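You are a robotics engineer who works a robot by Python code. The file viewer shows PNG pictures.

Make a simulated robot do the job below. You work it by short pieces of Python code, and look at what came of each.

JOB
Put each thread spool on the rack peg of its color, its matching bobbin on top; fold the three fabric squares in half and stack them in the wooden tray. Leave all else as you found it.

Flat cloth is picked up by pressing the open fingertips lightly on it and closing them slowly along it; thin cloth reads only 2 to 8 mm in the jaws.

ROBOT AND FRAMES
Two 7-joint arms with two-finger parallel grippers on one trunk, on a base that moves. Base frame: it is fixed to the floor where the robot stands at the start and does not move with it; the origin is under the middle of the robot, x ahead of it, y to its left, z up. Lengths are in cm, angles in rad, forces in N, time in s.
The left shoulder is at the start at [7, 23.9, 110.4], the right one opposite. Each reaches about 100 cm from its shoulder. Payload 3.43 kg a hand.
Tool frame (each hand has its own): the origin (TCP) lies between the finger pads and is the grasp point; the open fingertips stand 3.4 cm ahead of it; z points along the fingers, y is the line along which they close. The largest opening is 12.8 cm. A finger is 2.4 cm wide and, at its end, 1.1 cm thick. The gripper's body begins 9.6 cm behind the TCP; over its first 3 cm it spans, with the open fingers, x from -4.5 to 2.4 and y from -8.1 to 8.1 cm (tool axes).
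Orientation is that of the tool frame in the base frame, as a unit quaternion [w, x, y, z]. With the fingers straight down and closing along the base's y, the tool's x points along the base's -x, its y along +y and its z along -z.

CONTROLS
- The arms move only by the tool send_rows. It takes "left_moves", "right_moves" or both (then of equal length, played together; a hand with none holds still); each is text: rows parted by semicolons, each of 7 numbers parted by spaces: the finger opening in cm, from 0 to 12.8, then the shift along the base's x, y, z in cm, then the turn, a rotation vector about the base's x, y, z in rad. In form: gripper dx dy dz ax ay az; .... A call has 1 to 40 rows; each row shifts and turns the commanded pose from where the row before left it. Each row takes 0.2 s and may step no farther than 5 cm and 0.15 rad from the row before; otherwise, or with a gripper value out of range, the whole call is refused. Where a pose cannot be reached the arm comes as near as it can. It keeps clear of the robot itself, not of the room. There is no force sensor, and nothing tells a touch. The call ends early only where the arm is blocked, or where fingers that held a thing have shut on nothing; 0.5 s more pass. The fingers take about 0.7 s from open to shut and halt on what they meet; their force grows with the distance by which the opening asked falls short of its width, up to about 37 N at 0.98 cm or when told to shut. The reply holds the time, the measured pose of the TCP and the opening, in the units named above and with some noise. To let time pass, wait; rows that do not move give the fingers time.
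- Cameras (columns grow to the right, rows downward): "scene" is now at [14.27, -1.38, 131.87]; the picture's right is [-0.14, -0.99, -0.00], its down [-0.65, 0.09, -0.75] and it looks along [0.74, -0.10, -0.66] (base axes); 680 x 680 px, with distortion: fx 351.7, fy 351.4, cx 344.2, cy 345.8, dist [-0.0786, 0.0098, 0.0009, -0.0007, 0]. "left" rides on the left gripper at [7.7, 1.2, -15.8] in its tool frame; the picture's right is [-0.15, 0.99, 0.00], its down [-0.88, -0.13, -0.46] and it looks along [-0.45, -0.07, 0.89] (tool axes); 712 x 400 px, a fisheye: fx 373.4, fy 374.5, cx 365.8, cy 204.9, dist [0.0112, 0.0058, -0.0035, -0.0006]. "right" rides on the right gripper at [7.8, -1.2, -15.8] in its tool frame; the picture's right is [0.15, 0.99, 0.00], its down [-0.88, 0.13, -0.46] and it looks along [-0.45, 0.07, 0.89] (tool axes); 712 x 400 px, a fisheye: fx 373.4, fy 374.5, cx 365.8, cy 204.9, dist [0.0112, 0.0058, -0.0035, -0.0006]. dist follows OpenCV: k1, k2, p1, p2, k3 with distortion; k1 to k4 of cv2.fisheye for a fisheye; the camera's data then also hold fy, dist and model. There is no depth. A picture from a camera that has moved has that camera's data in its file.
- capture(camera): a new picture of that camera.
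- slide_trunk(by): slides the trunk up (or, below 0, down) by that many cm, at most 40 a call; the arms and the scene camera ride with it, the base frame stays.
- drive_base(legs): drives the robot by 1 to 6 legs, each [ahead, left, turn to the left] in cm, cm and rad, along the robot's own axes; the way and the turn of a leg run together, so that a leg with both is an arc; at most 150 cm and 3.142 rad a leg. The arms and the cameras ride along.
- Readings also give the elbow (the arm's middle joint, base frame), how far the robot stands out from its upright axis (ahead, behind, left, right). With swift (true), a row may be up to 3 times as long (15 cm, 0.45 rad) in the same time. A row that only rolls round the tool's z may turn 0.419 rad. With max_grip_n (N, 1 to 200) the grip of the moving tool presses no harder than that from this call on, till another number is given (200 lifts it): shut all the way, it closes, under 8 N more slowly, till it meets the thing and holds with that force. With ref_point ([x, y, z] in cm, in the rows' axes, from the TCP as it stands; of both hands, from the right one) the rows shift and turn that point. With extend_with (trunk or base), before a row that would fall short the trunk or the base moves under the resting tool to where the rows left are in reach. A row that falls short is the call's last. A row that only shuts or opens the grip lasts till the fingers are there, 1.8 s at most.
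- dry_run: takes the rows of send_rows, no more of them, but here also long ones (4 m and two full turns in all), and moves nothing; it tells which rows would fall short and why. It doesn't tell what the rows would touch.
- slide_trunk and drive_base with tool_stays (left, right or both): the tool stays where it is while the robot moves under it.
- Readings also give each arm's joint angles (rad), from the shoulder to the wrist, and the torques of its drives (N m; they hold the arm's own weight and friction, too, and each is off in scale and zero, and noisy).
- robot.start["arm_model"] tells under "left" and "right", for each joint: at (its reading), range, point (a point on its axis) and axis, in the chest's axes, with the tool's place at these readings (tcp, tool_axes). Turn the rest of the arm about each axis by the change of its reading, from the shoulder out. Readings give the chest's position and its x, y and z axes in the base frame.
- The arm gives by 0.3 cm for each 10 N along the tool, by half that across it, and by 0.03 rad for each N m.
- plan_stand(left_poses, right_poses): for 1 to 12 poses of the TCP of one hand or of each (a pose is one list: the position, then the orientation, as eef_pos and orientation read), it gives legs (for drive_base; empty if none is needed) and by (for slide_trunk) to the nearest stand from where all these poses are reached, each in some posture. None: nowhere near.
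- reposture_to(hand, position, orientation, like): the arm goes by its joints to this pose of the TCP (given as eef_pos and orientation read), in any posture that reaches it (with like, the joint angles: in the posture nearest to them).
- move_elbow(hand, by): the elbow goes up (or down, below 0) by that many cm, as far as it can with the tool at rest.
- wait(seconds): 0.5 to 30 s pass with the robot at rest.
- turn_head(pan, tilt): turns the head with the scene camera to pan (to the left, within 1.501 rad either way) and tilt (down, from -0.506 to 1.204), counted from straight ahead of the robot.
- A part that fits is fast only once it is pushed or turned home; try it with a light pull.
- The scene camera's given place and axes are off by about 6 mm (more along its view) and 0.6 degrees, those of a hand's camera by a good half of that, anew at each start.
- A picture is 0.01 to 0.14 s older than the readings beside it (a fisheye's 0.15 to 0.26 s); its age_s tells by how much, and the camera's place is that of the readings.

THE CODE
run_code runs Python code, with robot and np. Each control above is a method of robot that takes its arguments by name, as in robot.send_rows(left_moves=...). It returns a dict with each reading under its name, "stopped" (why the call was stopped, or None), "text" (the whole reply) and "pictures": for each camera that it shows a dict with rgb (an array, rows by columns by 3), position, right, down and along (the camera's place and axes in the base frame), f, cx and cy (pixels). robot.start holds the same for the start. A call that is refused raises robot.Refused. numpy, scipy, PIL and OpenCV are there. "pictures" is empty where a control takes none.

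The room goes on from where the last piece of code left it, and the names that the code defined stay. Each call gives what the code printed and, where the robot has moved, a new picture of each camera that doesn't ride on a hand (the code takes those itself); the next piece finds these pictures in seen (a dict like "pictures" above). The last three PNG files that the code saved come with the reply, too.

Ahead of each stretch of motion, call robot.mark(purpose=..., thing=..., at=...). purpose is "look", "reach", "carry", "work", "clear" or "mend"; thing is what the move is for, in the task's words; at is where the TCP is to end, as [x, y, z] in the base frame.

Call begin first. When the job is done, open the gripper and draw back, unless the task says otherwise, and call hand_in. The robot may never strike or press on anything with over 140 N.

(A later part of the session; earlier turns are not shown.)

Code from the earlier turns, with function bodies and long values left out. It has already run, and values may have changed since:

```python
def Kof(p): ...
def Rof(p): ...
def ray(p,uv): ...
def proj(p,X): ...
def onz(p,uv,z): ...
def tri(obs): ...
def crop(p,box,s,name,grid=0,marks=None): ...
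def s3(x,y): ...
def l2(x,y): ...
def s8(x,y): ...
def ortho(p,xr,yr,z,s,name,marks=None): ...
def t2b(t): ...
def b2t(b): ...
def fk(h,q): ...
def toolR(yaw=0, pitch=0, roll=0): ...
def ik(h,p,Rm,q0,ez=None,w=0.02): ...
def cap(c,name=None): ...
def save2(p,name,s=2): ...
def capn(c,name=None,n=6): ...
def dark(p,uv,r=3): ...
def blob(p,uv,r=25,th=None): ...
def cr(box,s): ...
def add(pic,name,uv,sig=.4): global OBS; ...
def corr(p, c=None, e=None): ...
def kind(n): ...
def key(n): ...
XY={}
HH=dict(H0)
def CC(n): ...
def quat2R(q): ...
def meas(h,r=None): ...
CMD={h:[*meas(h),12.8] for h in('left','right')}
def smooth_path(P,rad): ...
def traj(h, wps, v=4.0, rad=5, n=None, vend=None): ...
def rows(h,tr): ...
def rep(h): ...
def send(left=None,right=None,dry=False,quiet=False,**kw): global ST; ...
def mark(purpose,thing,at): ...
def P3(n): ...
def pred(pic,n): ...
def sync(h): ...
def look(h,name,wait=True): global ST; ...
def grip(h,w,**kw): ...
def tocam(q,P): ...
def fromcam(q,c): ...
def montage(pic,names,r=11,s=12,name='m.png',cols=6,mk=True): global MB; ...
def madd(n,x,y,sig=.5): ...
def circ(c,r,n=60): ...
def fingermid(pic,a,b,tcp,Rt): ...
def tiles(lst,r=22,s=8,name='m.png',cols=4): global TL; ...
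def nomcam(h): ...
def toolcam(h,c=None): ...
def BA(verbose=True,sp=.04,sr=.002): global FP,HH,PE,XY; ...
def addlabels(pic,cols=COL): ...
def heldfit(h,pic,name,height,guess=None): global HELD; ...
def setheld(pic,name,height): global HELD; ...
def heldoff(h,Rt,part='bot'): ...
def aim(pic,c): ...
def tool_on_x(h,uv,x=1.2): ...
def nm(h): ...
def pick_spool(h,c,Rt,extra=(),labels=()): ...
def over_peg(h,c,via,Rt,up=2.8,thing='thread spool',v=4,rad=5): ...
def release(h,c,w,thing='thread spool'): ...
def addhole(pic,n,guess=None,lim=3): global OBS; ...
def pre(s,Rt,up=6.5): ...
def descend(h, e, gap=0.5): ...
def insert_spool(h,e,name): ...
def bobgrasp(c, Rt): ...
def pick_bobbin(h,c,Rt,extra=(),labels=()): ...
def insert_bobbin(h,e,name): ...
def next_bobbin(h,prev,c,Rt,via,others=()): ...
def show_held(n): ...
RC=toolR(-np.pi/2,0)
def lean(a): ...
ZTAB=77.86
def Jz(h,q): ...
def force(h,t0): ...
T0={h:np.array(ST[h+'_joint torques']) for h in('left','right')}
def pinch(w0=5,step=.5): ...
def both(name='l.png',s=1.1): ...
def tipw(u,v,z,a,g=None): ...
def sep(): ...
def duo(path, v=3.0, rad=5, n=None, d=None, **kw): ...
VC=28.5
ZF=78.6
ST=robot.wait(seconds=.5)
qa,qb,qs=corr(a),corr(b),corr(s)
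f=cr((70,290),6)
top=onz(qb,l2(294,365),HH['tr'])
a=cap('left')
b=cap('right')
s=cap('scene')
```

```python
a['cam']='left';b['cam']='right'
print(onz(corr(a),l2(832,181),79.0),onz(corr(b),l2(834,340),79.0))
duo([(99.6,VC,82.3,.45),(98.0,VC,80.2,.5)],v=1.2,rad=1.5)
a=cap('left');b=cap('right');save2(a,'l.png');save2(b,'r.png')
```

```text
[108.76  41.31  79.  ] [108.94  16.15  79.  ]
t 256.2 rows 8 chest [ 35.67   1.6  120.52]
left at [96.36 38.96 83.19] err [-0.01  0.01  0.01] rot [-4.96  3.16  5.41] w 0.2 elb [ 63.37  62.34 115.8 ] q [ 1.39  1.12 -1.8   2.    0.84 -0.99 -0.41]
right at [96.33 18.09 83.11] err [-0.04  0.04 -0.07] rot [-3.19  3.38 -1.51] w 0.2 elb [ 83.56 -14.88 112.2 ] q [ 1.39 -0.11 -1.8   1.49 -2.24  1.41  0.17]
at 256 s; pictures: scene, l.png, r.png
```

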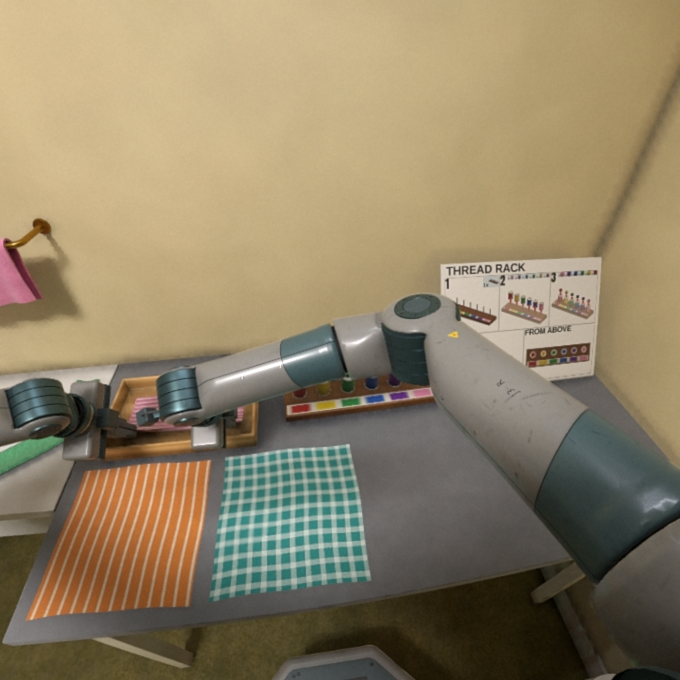

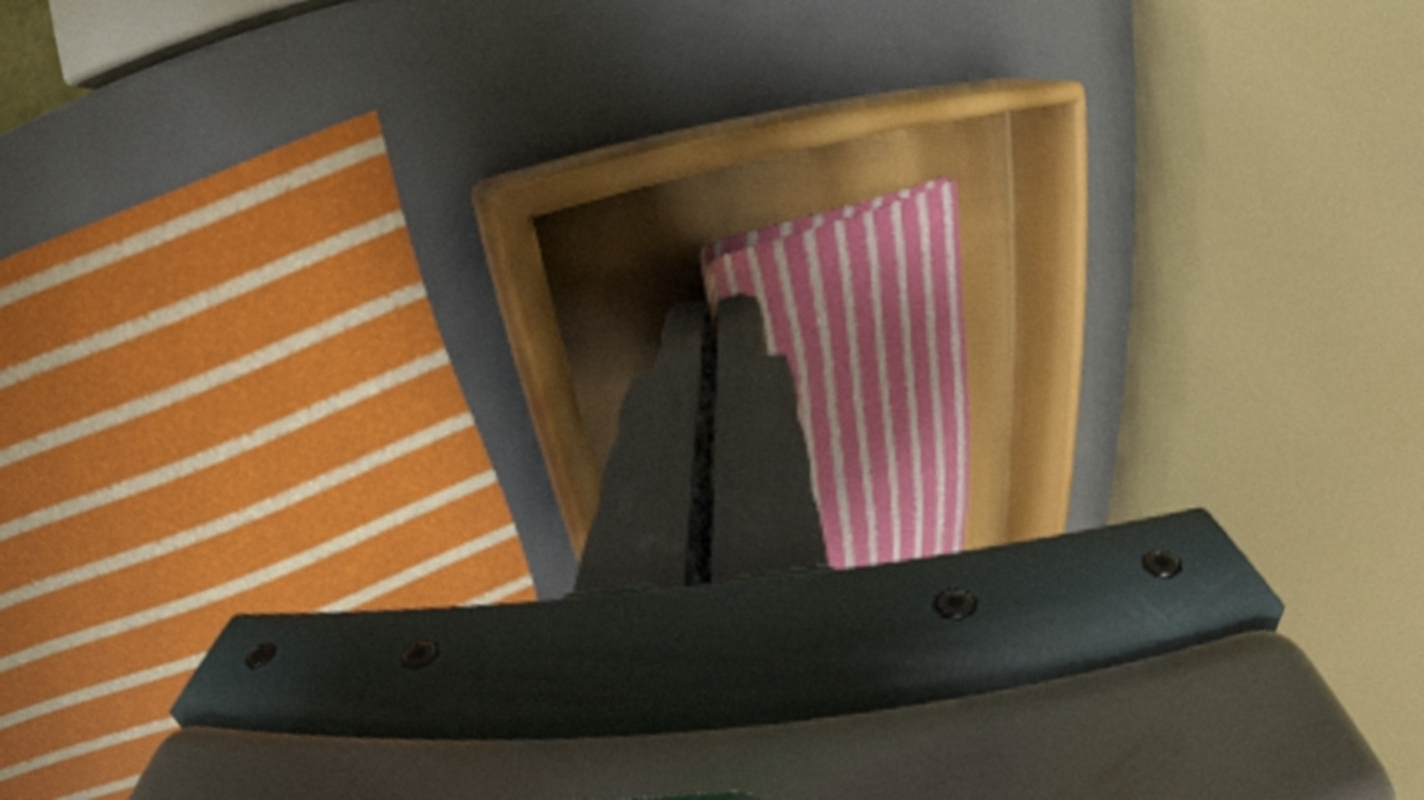

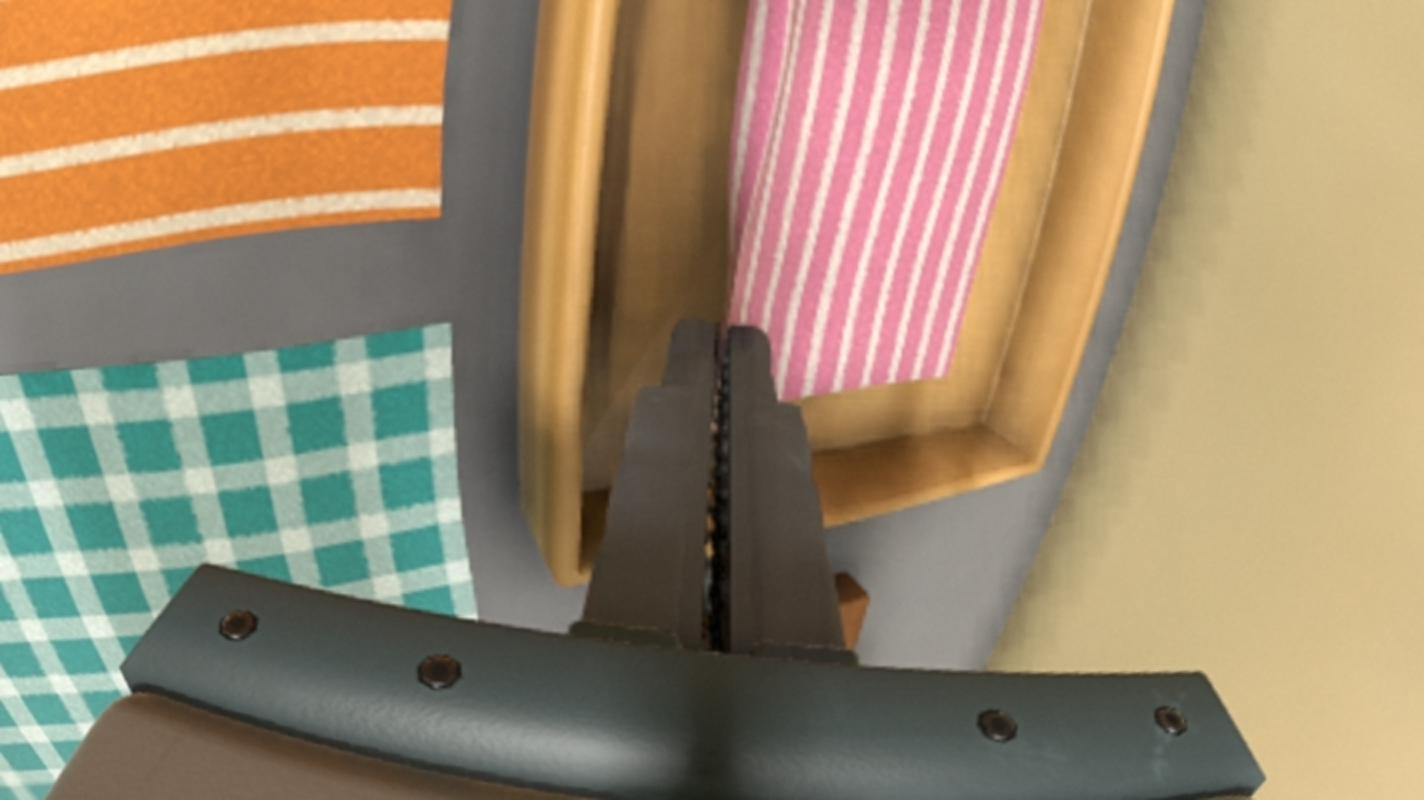

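```python
mark('clear','pink fabric square',tipw(94.5,VC+10.45,88,.35)[0])
duo([(97.7,VC,80.15,.5,2.2)],n=4,quiet=True)
duo([(96.0,VC,83.3,.5,2.2),(94.5,VC-1,88,.35,3)],v=1.6,rad=2)
a=cap('left');b=cap('right');save2(a,'l.png');save2(b,'r.png')
```

```text
t 259.3 rows 8 chest [ 35.68   1.6  120.55]
left at [93.31 37.95 91.24] err [-0.03 -0.    0.05] rot [-2.18  1.21 -0.34] w 2.92 elb [ 63.04  62.89 119.9 ] q [ 1.57  1.14 -1.77  2.09  1.16 -1.2  -0.53]
right at [93.31 17.08 91.12] err [-0.03  0.03 -0.07] rot [-0.88 -0.27 -0.11] w 2.8 elb [ 84.5  -16.83 116.8 ] q [ 1.49 -0.06 -1.67  1.59 -2.01  1.52  0.12]
at 259 s; pictures: scene, l.png, r.png
```

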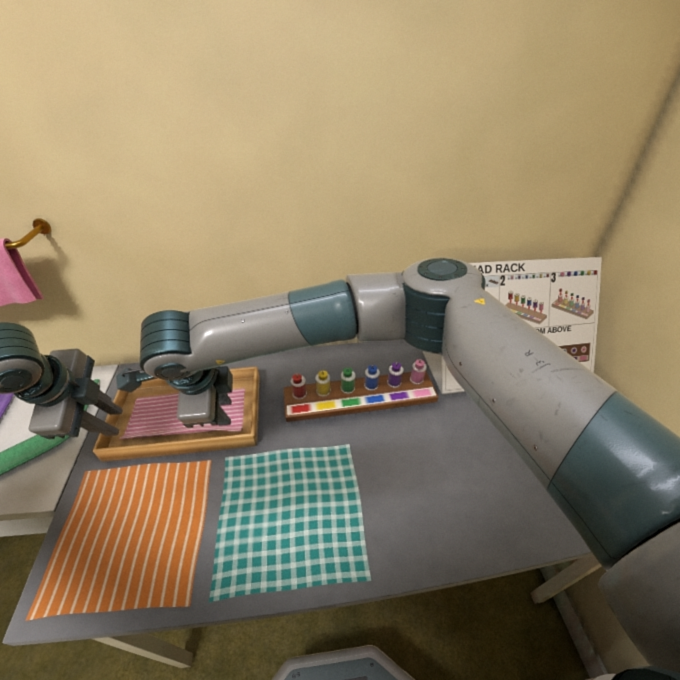

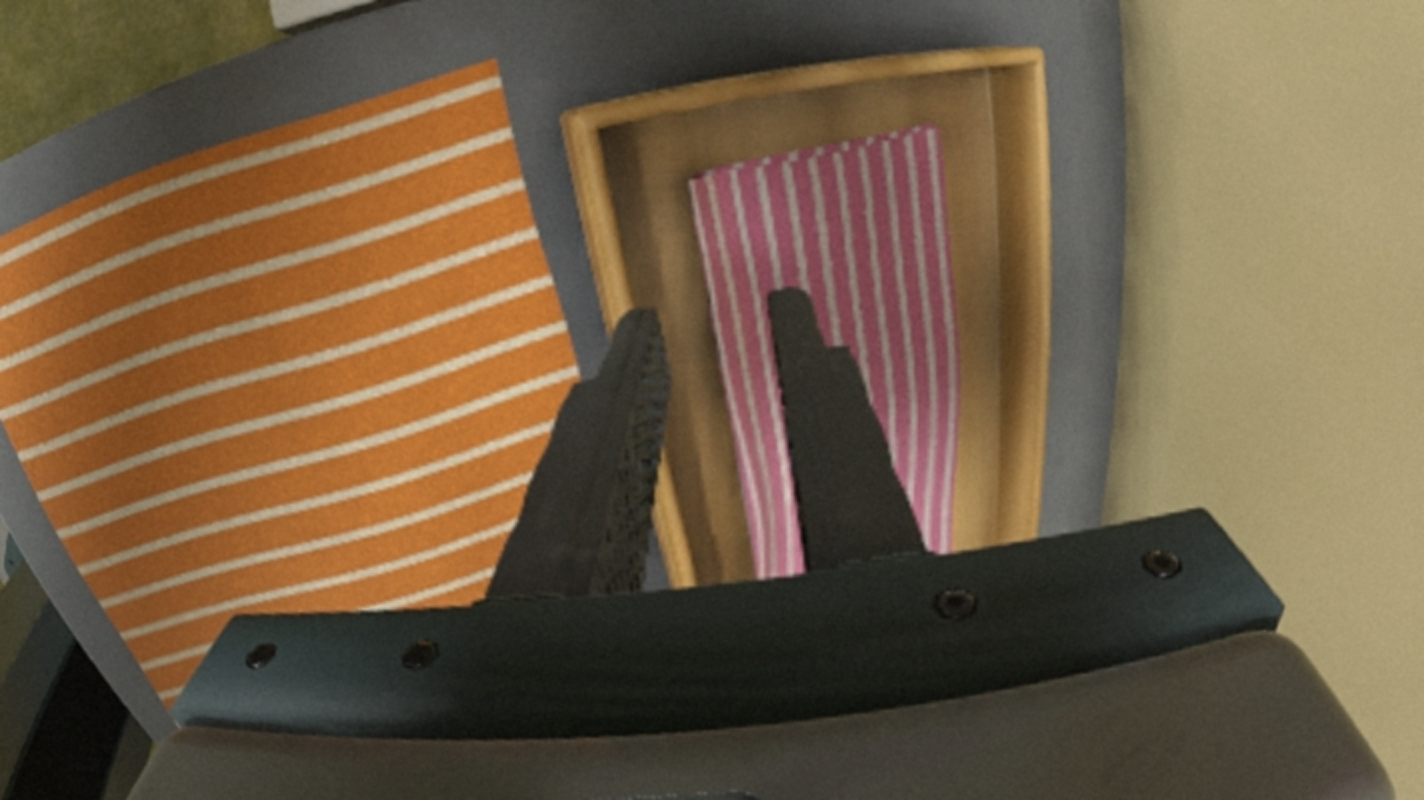

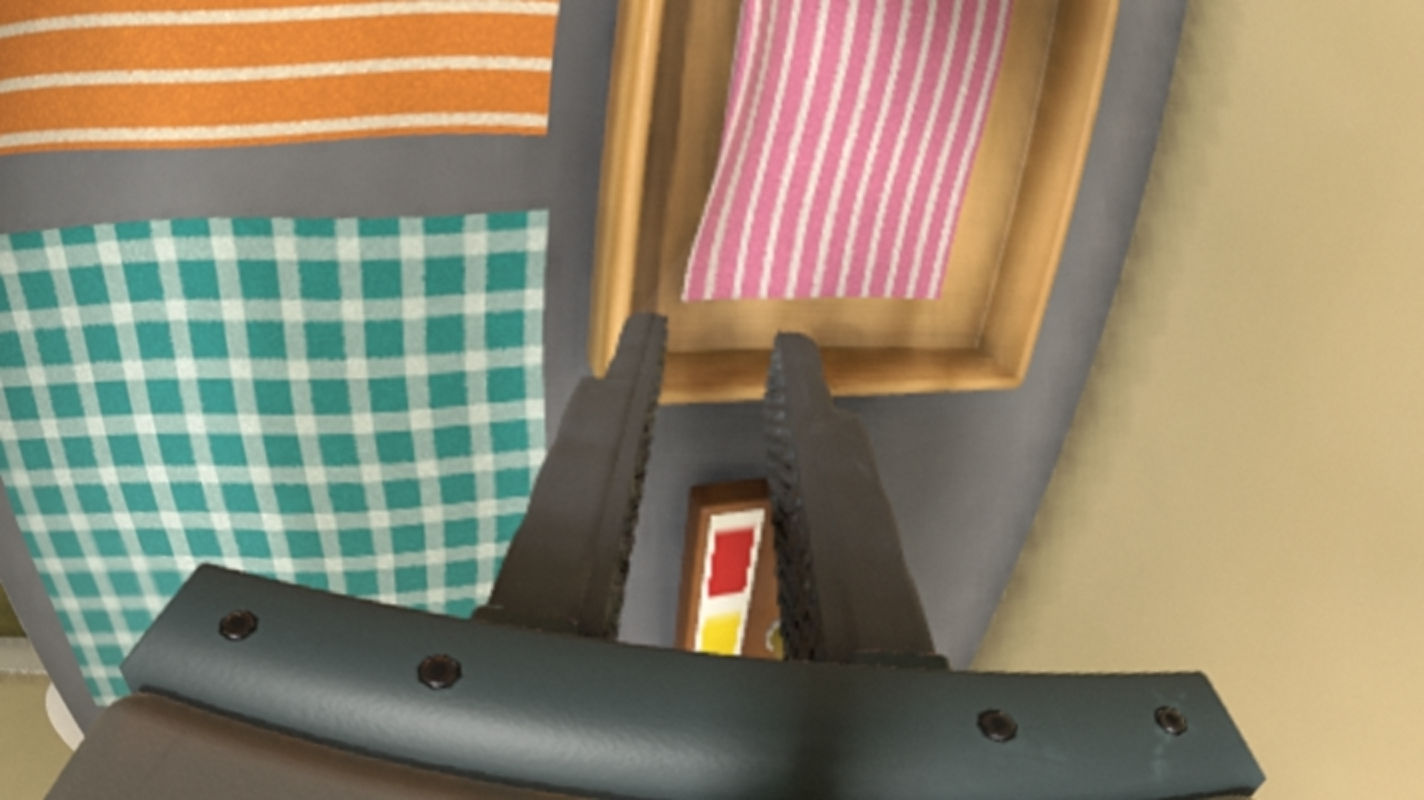

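```python
a['cam']='left';b['cam']='right'
print('pink',onz(corr(a),[l2(688,180),l2(937,125)],79.0),onz(corr(b),[l2(682,301),l2(940,299)],79.0))
def to_cloth(name,PL,PR,via):
    global T0
    sync('left');sync('right');mark('reach',name,PL)
    L_=traj('left',[(PL+via,RC,5),(PL+[0,0,1.5],RC,5)],v=4,rad=4);R_=traj('right',[(PR+via,RC,5),(PR+[0,0,1.5],RC,5)],v=4,rad=4,n=len(L_))
    L_+=[(PL+[0,0,z],RC,5) for z in(.9,.45,.15,.02)];R_+=[(PR+[0,0,z],RC,5) for z in(.9,.45,.15,.02)]
    r=send(left=L_,right=R_,dry=True)
    if 'every row' in r['text']: send(left=L_,right=R_)
PL=np.array([(XY['tealNL'][0]+XY['tealFL'][0])/2+.08,16.3,ZTAB+3.4]);PR=np.array([(XY['tealNR'][0]+XY['tealFR'][0])/2+.08,-4.55,ZTAB+3.4]);print(PL,PR)
to_cloth('teal fabric square',PL,PR,[2,3,7])
a=cap('left');b=cap('right');save2(a,'l.png');save2(b,'r.png')
```

```text
pink [[ 96.75  40.81  79.  ]
 [108.31  41.27  79.  ]] [[ 96.26  15.54  79.  ]
 [108.61  16.01  79.  ]]
[78.12 16.3  81.26] [78.17 -4.55 81.26]
14 rows: every row is in reach
t 262.4 rows 14 chest [ 35.6    1.39 120.51]
left at [78.02 16.23 81.49] err [-0.09 -0.07  0.21] rot [3.01 2.63 2.28] w 5.04 elb [ 77.2   49.06 113.  ] q [ 1.38  0.66 -1.84  2.25  1.21 -1.38  0.08]
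right at [78.08 -4.63 81.54] err [-0.09 -0.08  0.26] rot [-0.19 -2.82  2.28] w 5.0 elb [ 80.28 -38.25 108.5 ] q [ 1.28  0.45 -1.7   2.16 -1.94  1.51  0.17]
at 262 s; pictures: scene, l.png, r.png
```

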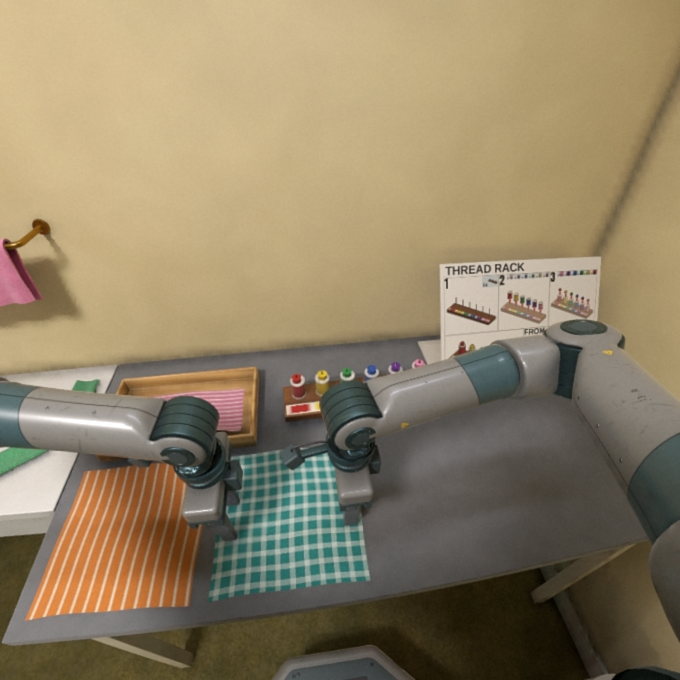

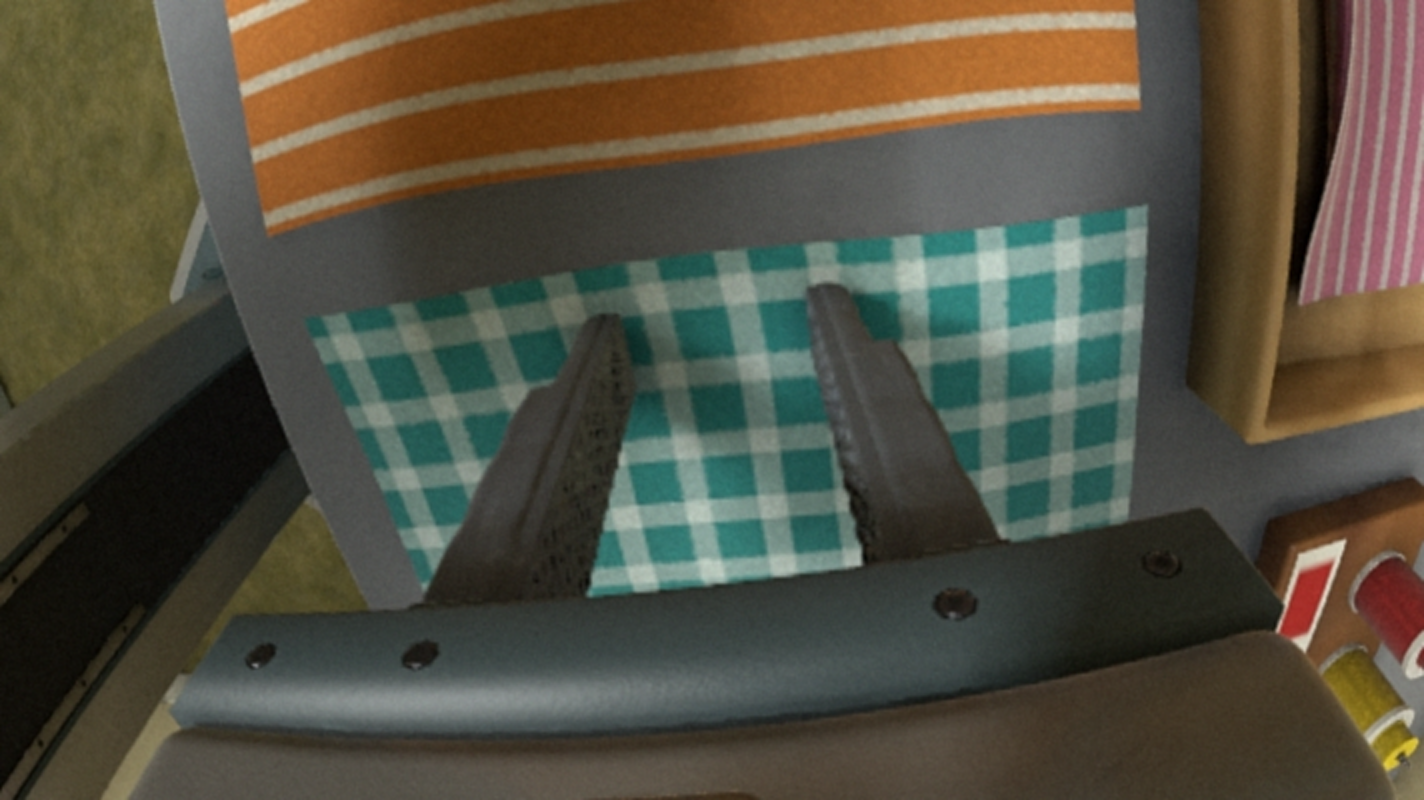

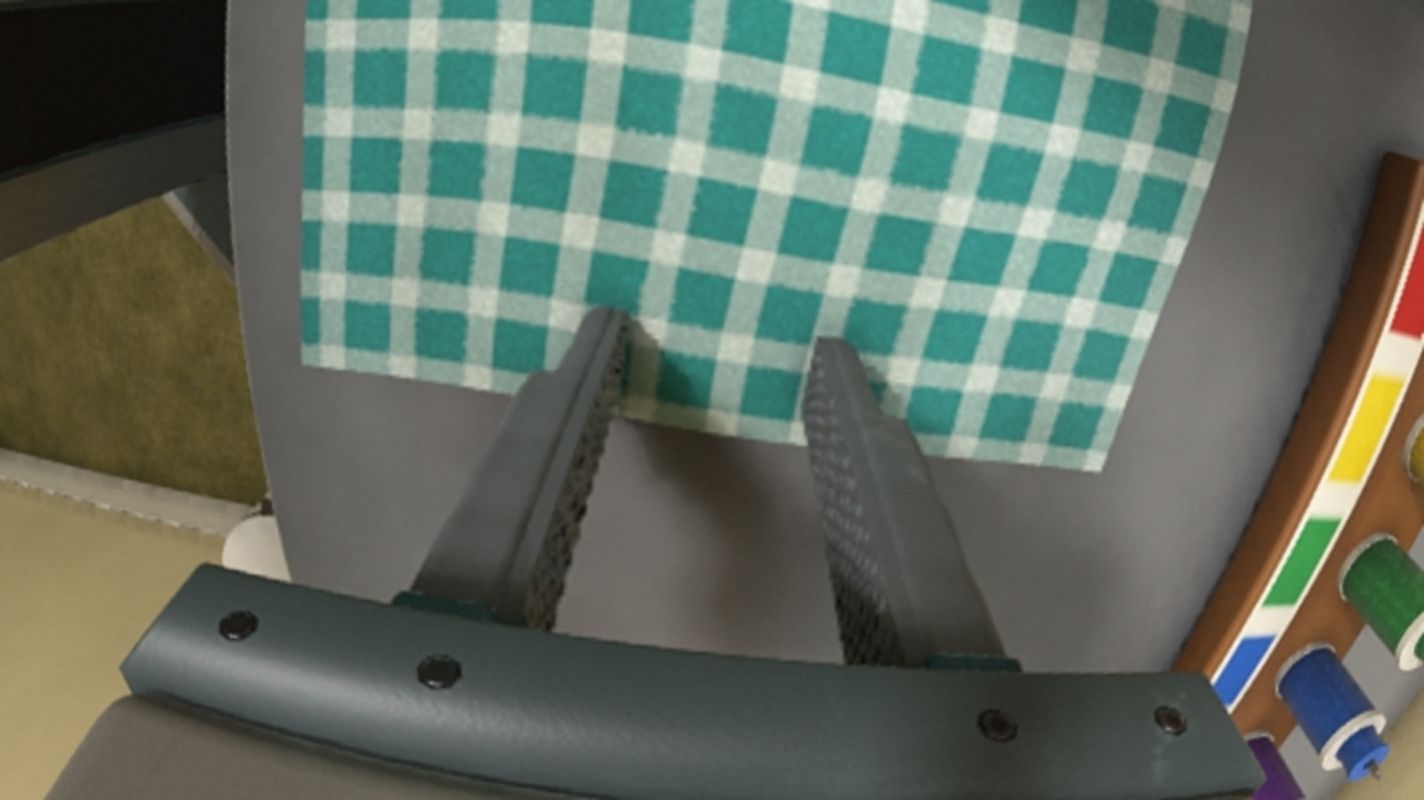

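```python
def pinch(w0=5,step=.7):
    ws=list(np.arange(w0-step,.6,-step))+[0]
    T={h:[(CMD[h][0]+[0,0,-.003*(i+1)],CMD[h][1],w) for i,w in enumerate(ws)] for h in('left','right')}
    send(**T,max_grip_n=25)
mark('work','teal fabric square',PL)
pinch()
a=cap('left');b=cap('right');save2(a,'l.png');save2(b,'r.png')
```

```text
t 270.2 rows 7 chest [ 35.6    1.38 120.49]
left at [78.08 16.23 81.49] err [-0.03 -0.07  0.23] rot [0.   0.   2.28] w 0.2 elb [ 77.12  49.17 112.9 ] q [ 1.38  0.67 -1.84  2.25  1.2  -1.38  0.08]
right at [78.09 -4.65 81.52] err [-0.08 -0.1   0.26] rot [-1.32  1.51 -3.37] w 0.2 elb [ 80.28 -38.25 108.5 ] q [ 1.28  0.45 -1.7   2.16 -1.94  1.51  0.17]
at 270 s; pictures: scene, l.png, r.png
```

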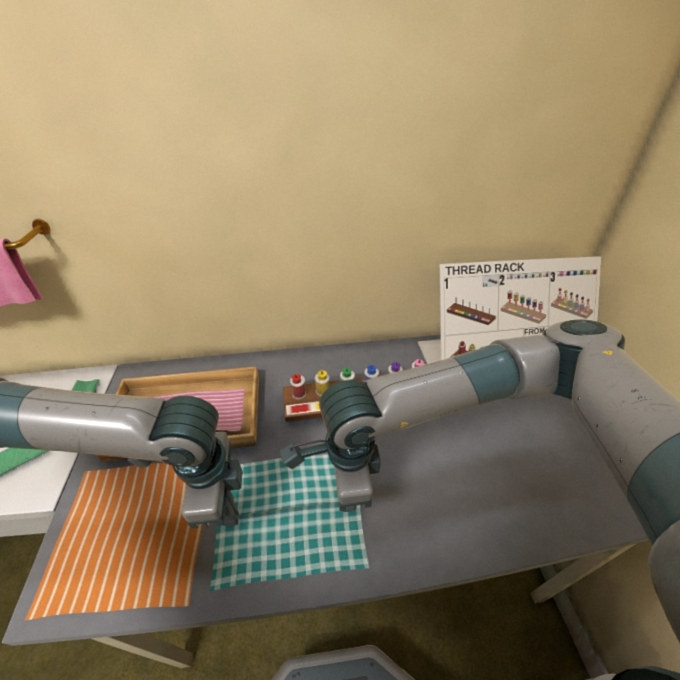

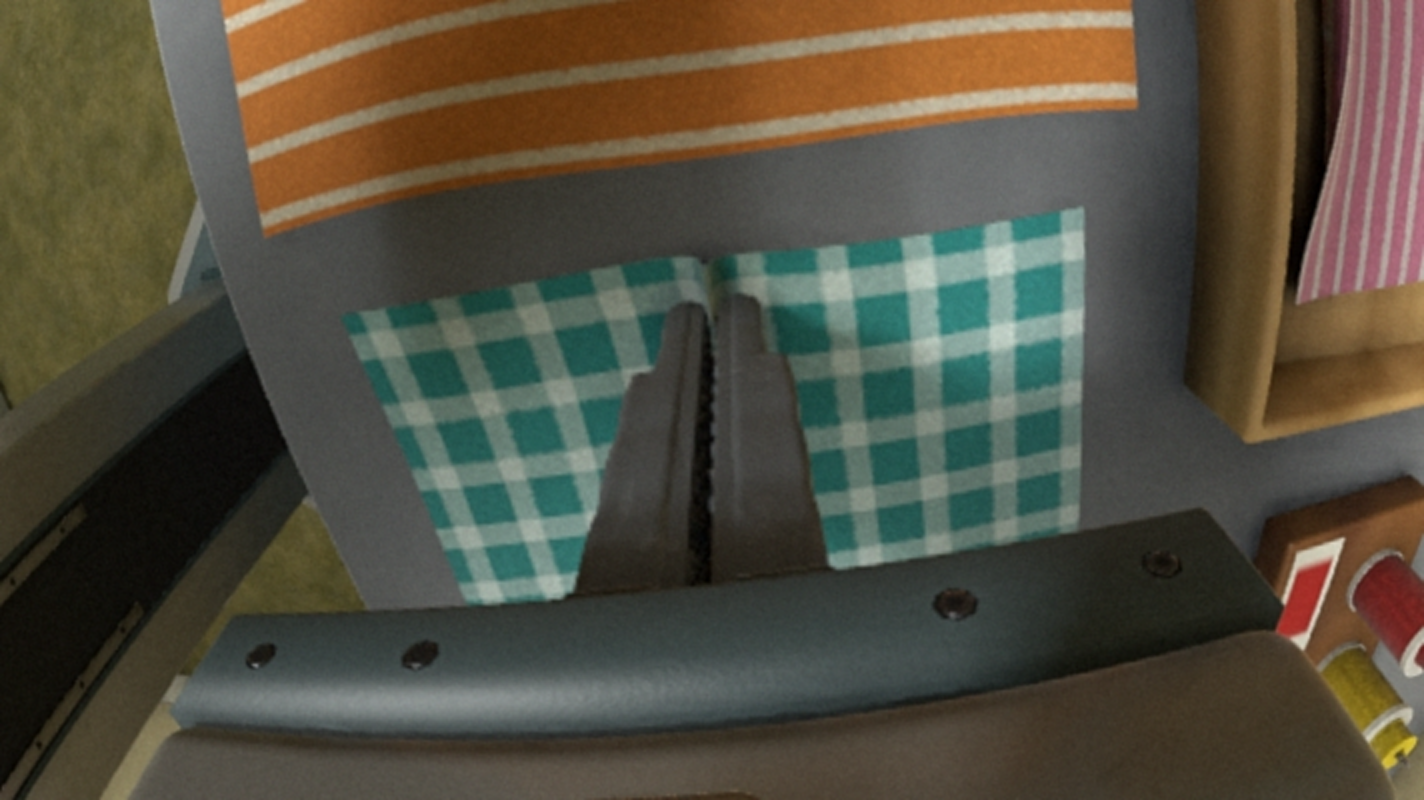

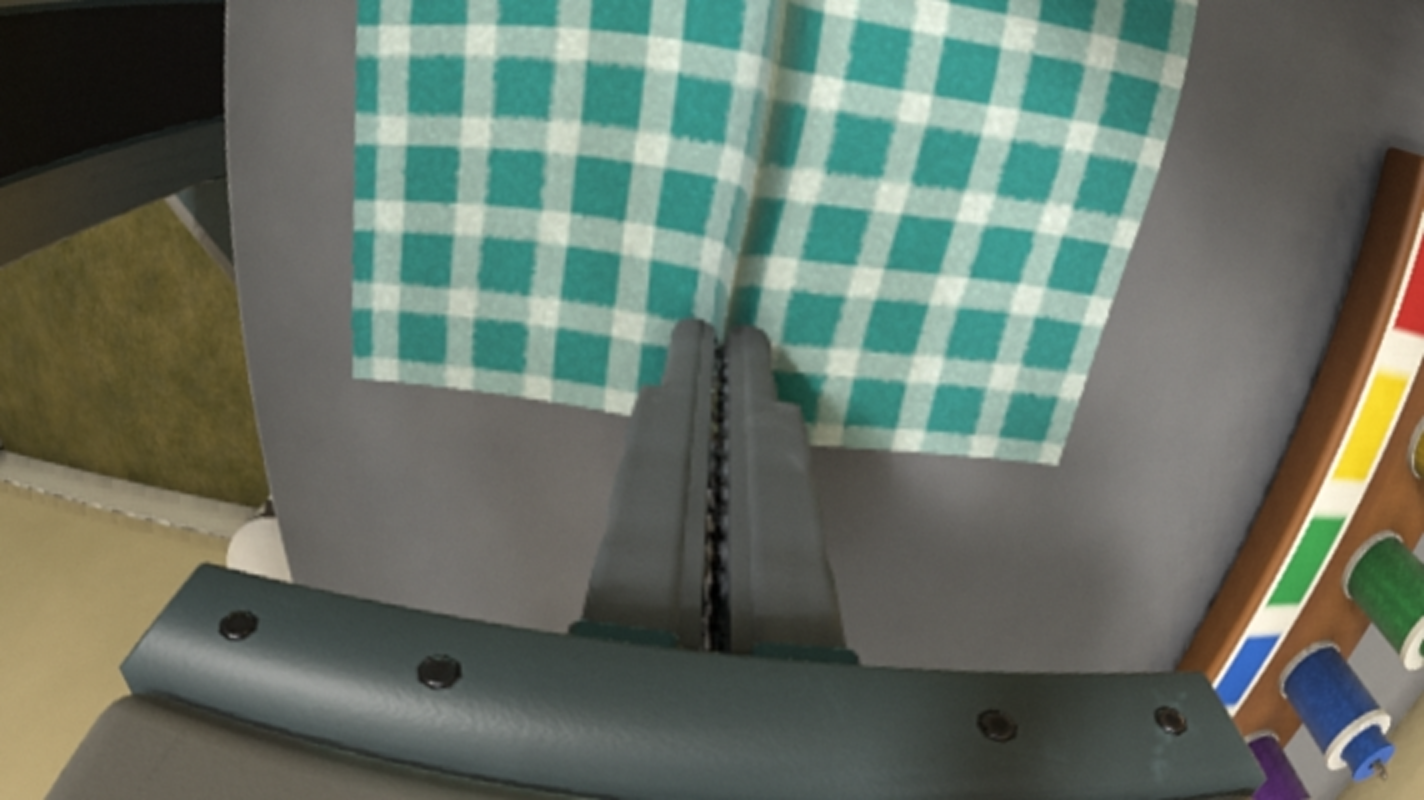

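```python
mark('work','teal fabric square',PL+[0,0,16])
vc=(PL[1]+PR[1])/2;uc=(PL[0]+PR[0])/2
def lift_carry(name,vc,uc,via,uh,zh):
    duo([(uc,vc,86,0),(uc+.8,vc+via,94.6,.04)],v=1.6,rad=3)
    print(ST['left_width'],ST['right_width']);a=cap('left');b=cap('right')
    if min(ST['left_width'],ST['right_width'])<.1: save2(a,'l.png');save2(b,'r.png');return False
    mark('carry',name,tipw(97.6,VC+10.45,81,.5)[0])
    duo(([(86,VC-2,95.5,.12)] if vc<20 else [])+[(uh-1,VC,95.5,.2),(uh,VC,zh,.2)],v=3.2,rad=7)
    robot.wait(seconds=.5);return True
lift_carry('teal fabric square',vc,uc,1.5,108.5,91.5)
a=cap('left');b=cap('right');save2(a,'l.png');save2(b,'r.png')
s=cap('scene');crop(s,(70,290,320,480),6,'s.png')
```

```text
t 273.2 rows 13 chest [ 35.67   1.41 120.35]
left at [78.76 17.74 97.99] err [-0.04 -0.06 -0.01] rot [-2.14  8.96  2.23] w 0.2 elb [ 76.11  51.42 124.1 ] q [ 1.69  0.73 -1.67  2.36  1.58 -1.5   0.06]
right at [78.74 -3.09 98.05] err [-0.07 -0.04  0.05] rot [-5.04  6.33 -3.47] w 0.2 elb [ 82.87 -36.28 119.5 ] q [ 1.54  0.4  -1.49  2.23 -1.59  1.65  0.26]
0.2 0.2
t 277.5 rows 16 chest [ 35.78   1.6  120.24]
left at [107.84  38.93  94.81] err [ 0.02  0.   -0.02] rot [-0.99  2.7   4.28] w 0.2 elb [ 73.18  55.05 120.8 ] q [ 1.6   0.84 -1.67  1.45  1.48 -1.33 -0.95]
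right at [107.86  18.03  94.86] err [ 0.03 -0.05  0.03] rot [ 0.88  1.17 -1.21] w 0.2 elb [ 83.13  -9.88 119.2 ] q [ 1.55 -0.23 -1.59  0.83 -1.76  1.45 -0.5 ]
at 279 s; pictures: scene, l.png, r.png, s.png
```

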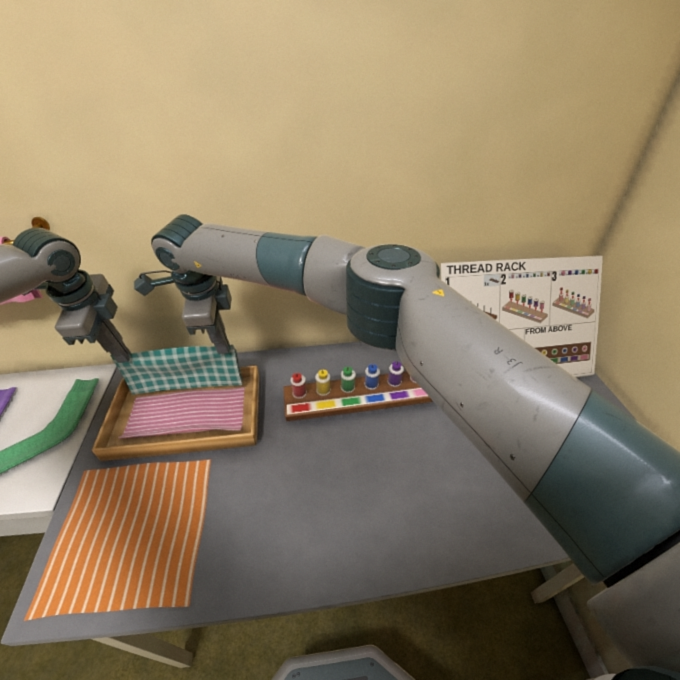

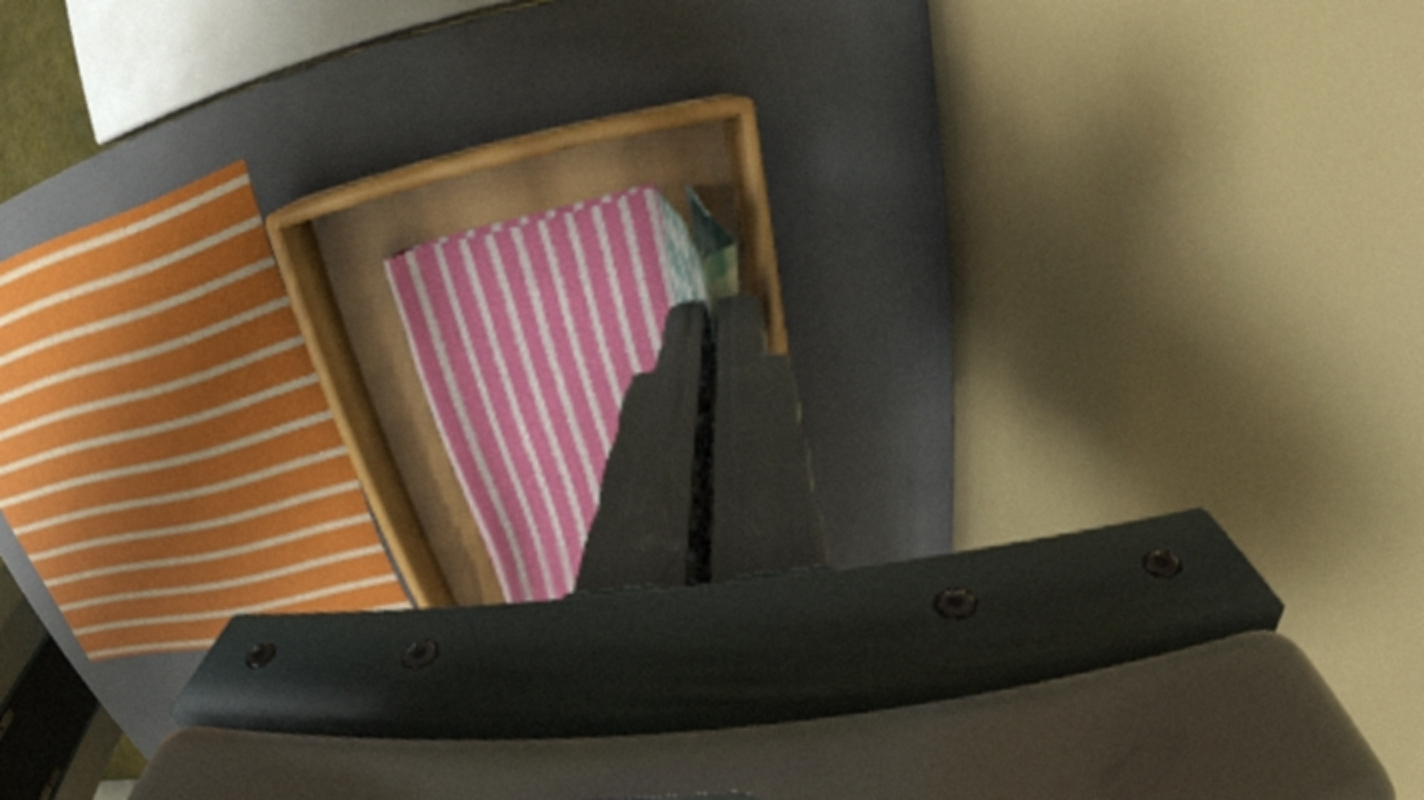

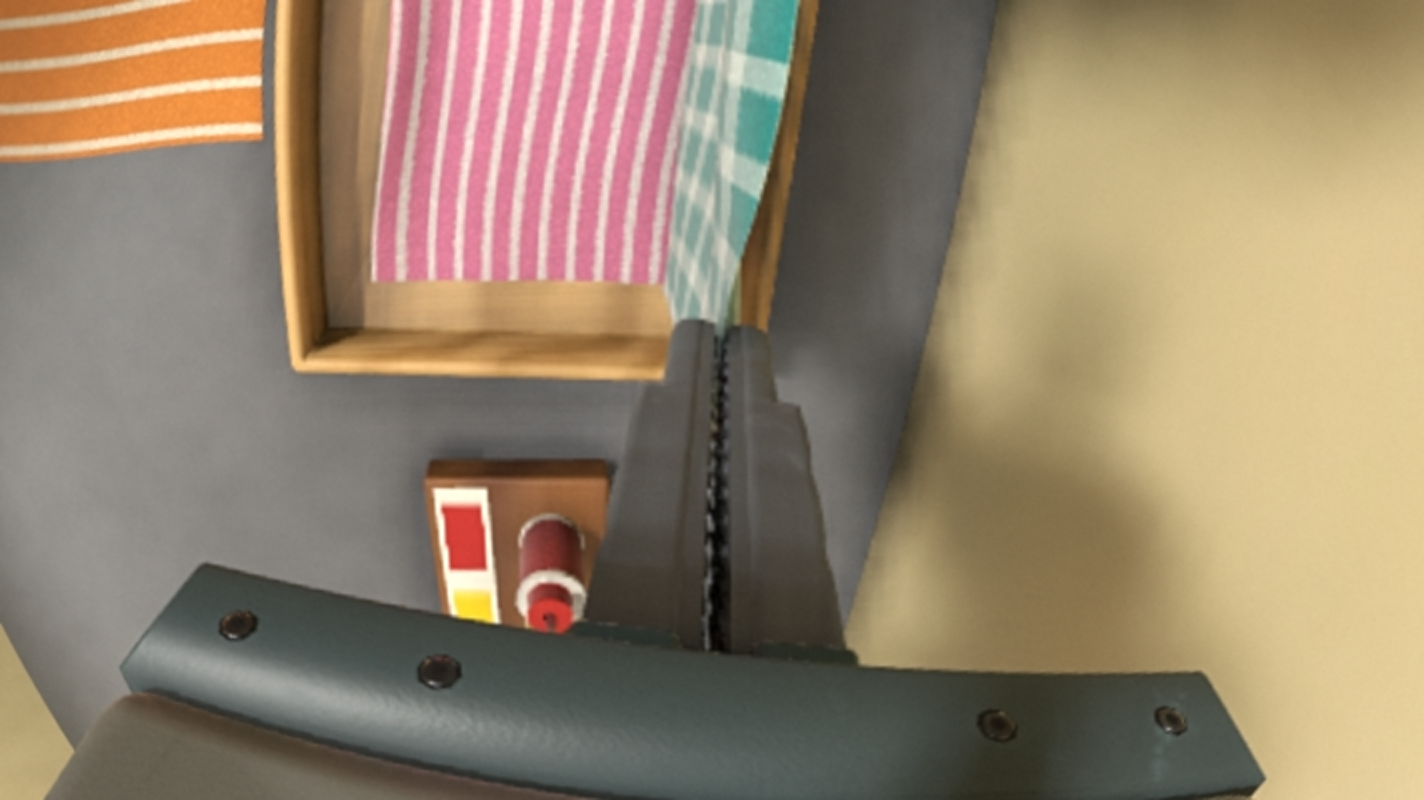

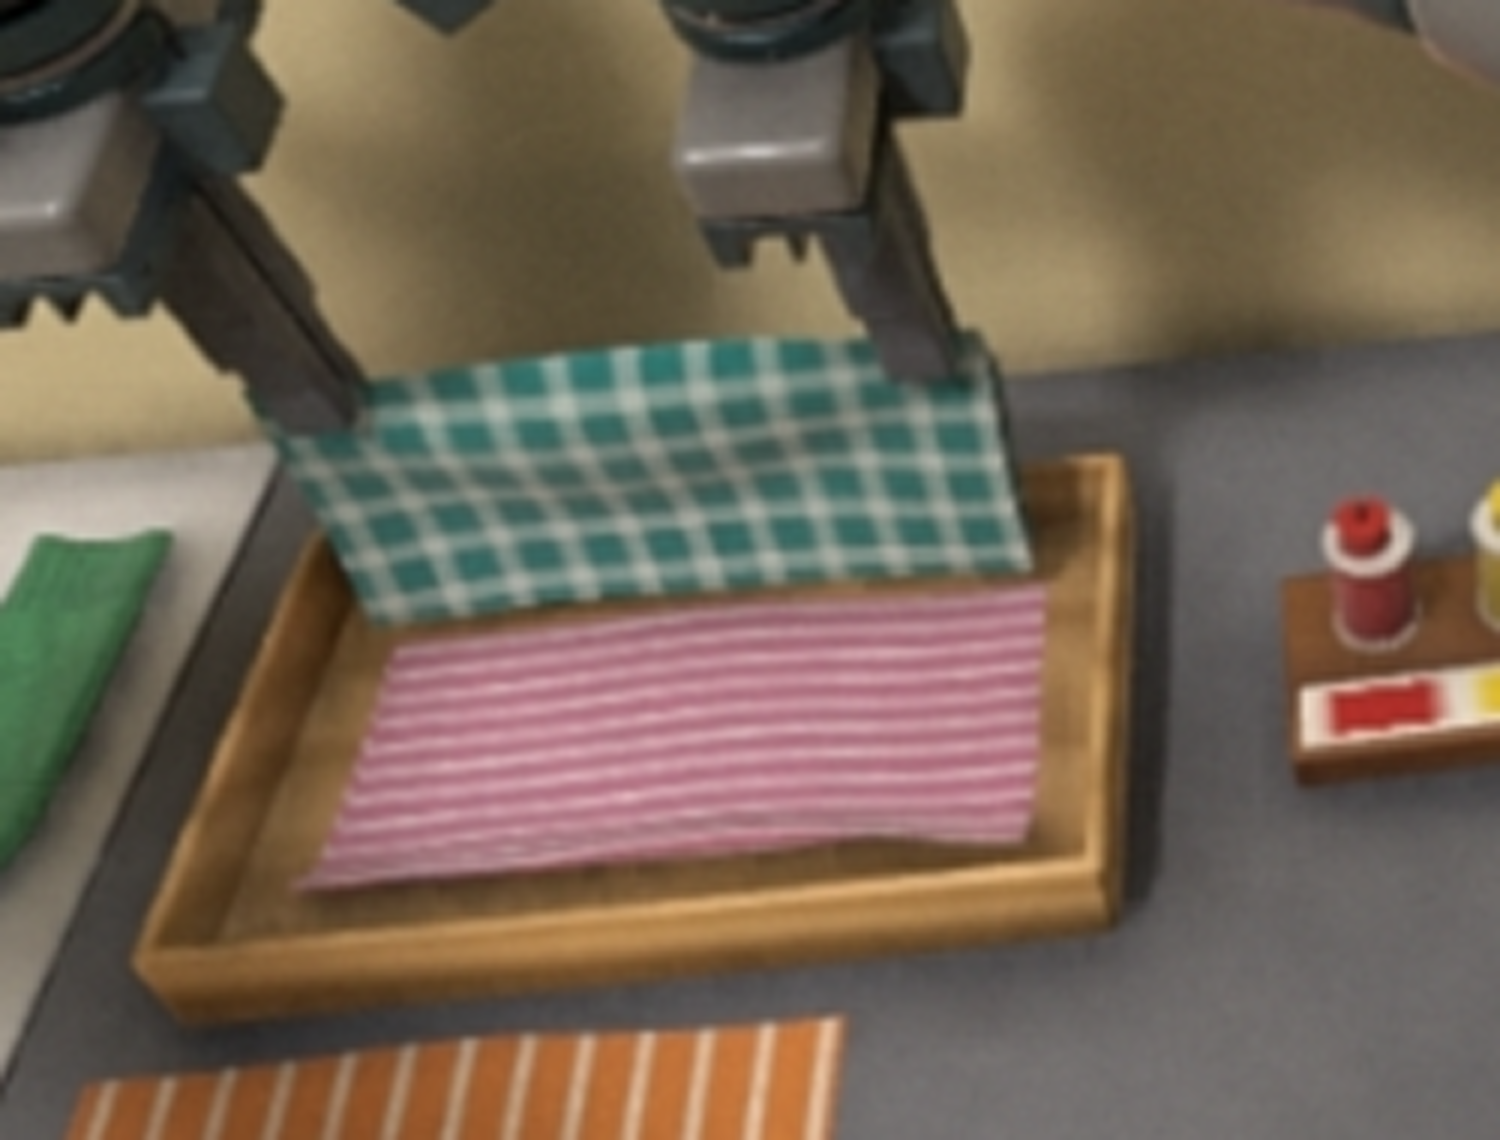

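```python
a['cam']='left';b['cam']='right';s['cam']='scene';qa,qb,qs=corr(a),corr(b),corr(s);f=cr((70,290),6)
print('teal bottom',tri([(qa,l2(656,192)),(qs,f(373,628))]),tri([(qb,l2(667,290)),(qs,f(1031,568))]))
print('pink fold ends',tri([(qa,l2(385,261)),(qs,f(300,886))]),tri([(qb,l2(371,282)),(qs,f(1024,840))]))
print('pink far',tri([(qa,l2(654,186)),(qs,f(396,650))]))
duo([(108.3,VC,90.5,.2),(106.1,VC,89.5,.22),(101.8,VC,85.6,.33)],v=1.2,rad=1)
a=cap('left');b=cap('right');save2(a,'l.png');save2(b,'r.png')
```

```text
teal bottom (array([108.17,  41.33,  80.27]), [1.6, 0.6]) (array([108.6 ,  16.21,  79.95]), [1.5, 0.6])
pink fold ends (array([96.52, 40.83, 79.77]), [1.1, 0.5]) (array([95.98, 15.69, 79.42]), [0.1, 0.0])
pink far (array([108.34,  41.23,  78.62]), [0.1, 0.0])
t 281.2 rows 10 chest [ 35.72   1.61 120.44]
left at [100.7   38.96  88.81] err [ 0.    0.04 -0.01] rot [-5.38  2.86  1.82] w 0.2 elb [ 67.2  60.1 118.2] q [ 1.5   1.02 -1.71  1.81  1.23 -1.16 -0.69]
right at [100.69  18.04  88.82] err [-0.   -0.03  0.  ] rot [-1.67  2.61 -3.29] w 0.2 elb [ 84.11 -14.55 116.4 ] q [ 1.48 -0.12 -1.7   1.29 -1.95  1.39 -0.1 ]
at 281 s; pictures: scene, l.png, r.png
```

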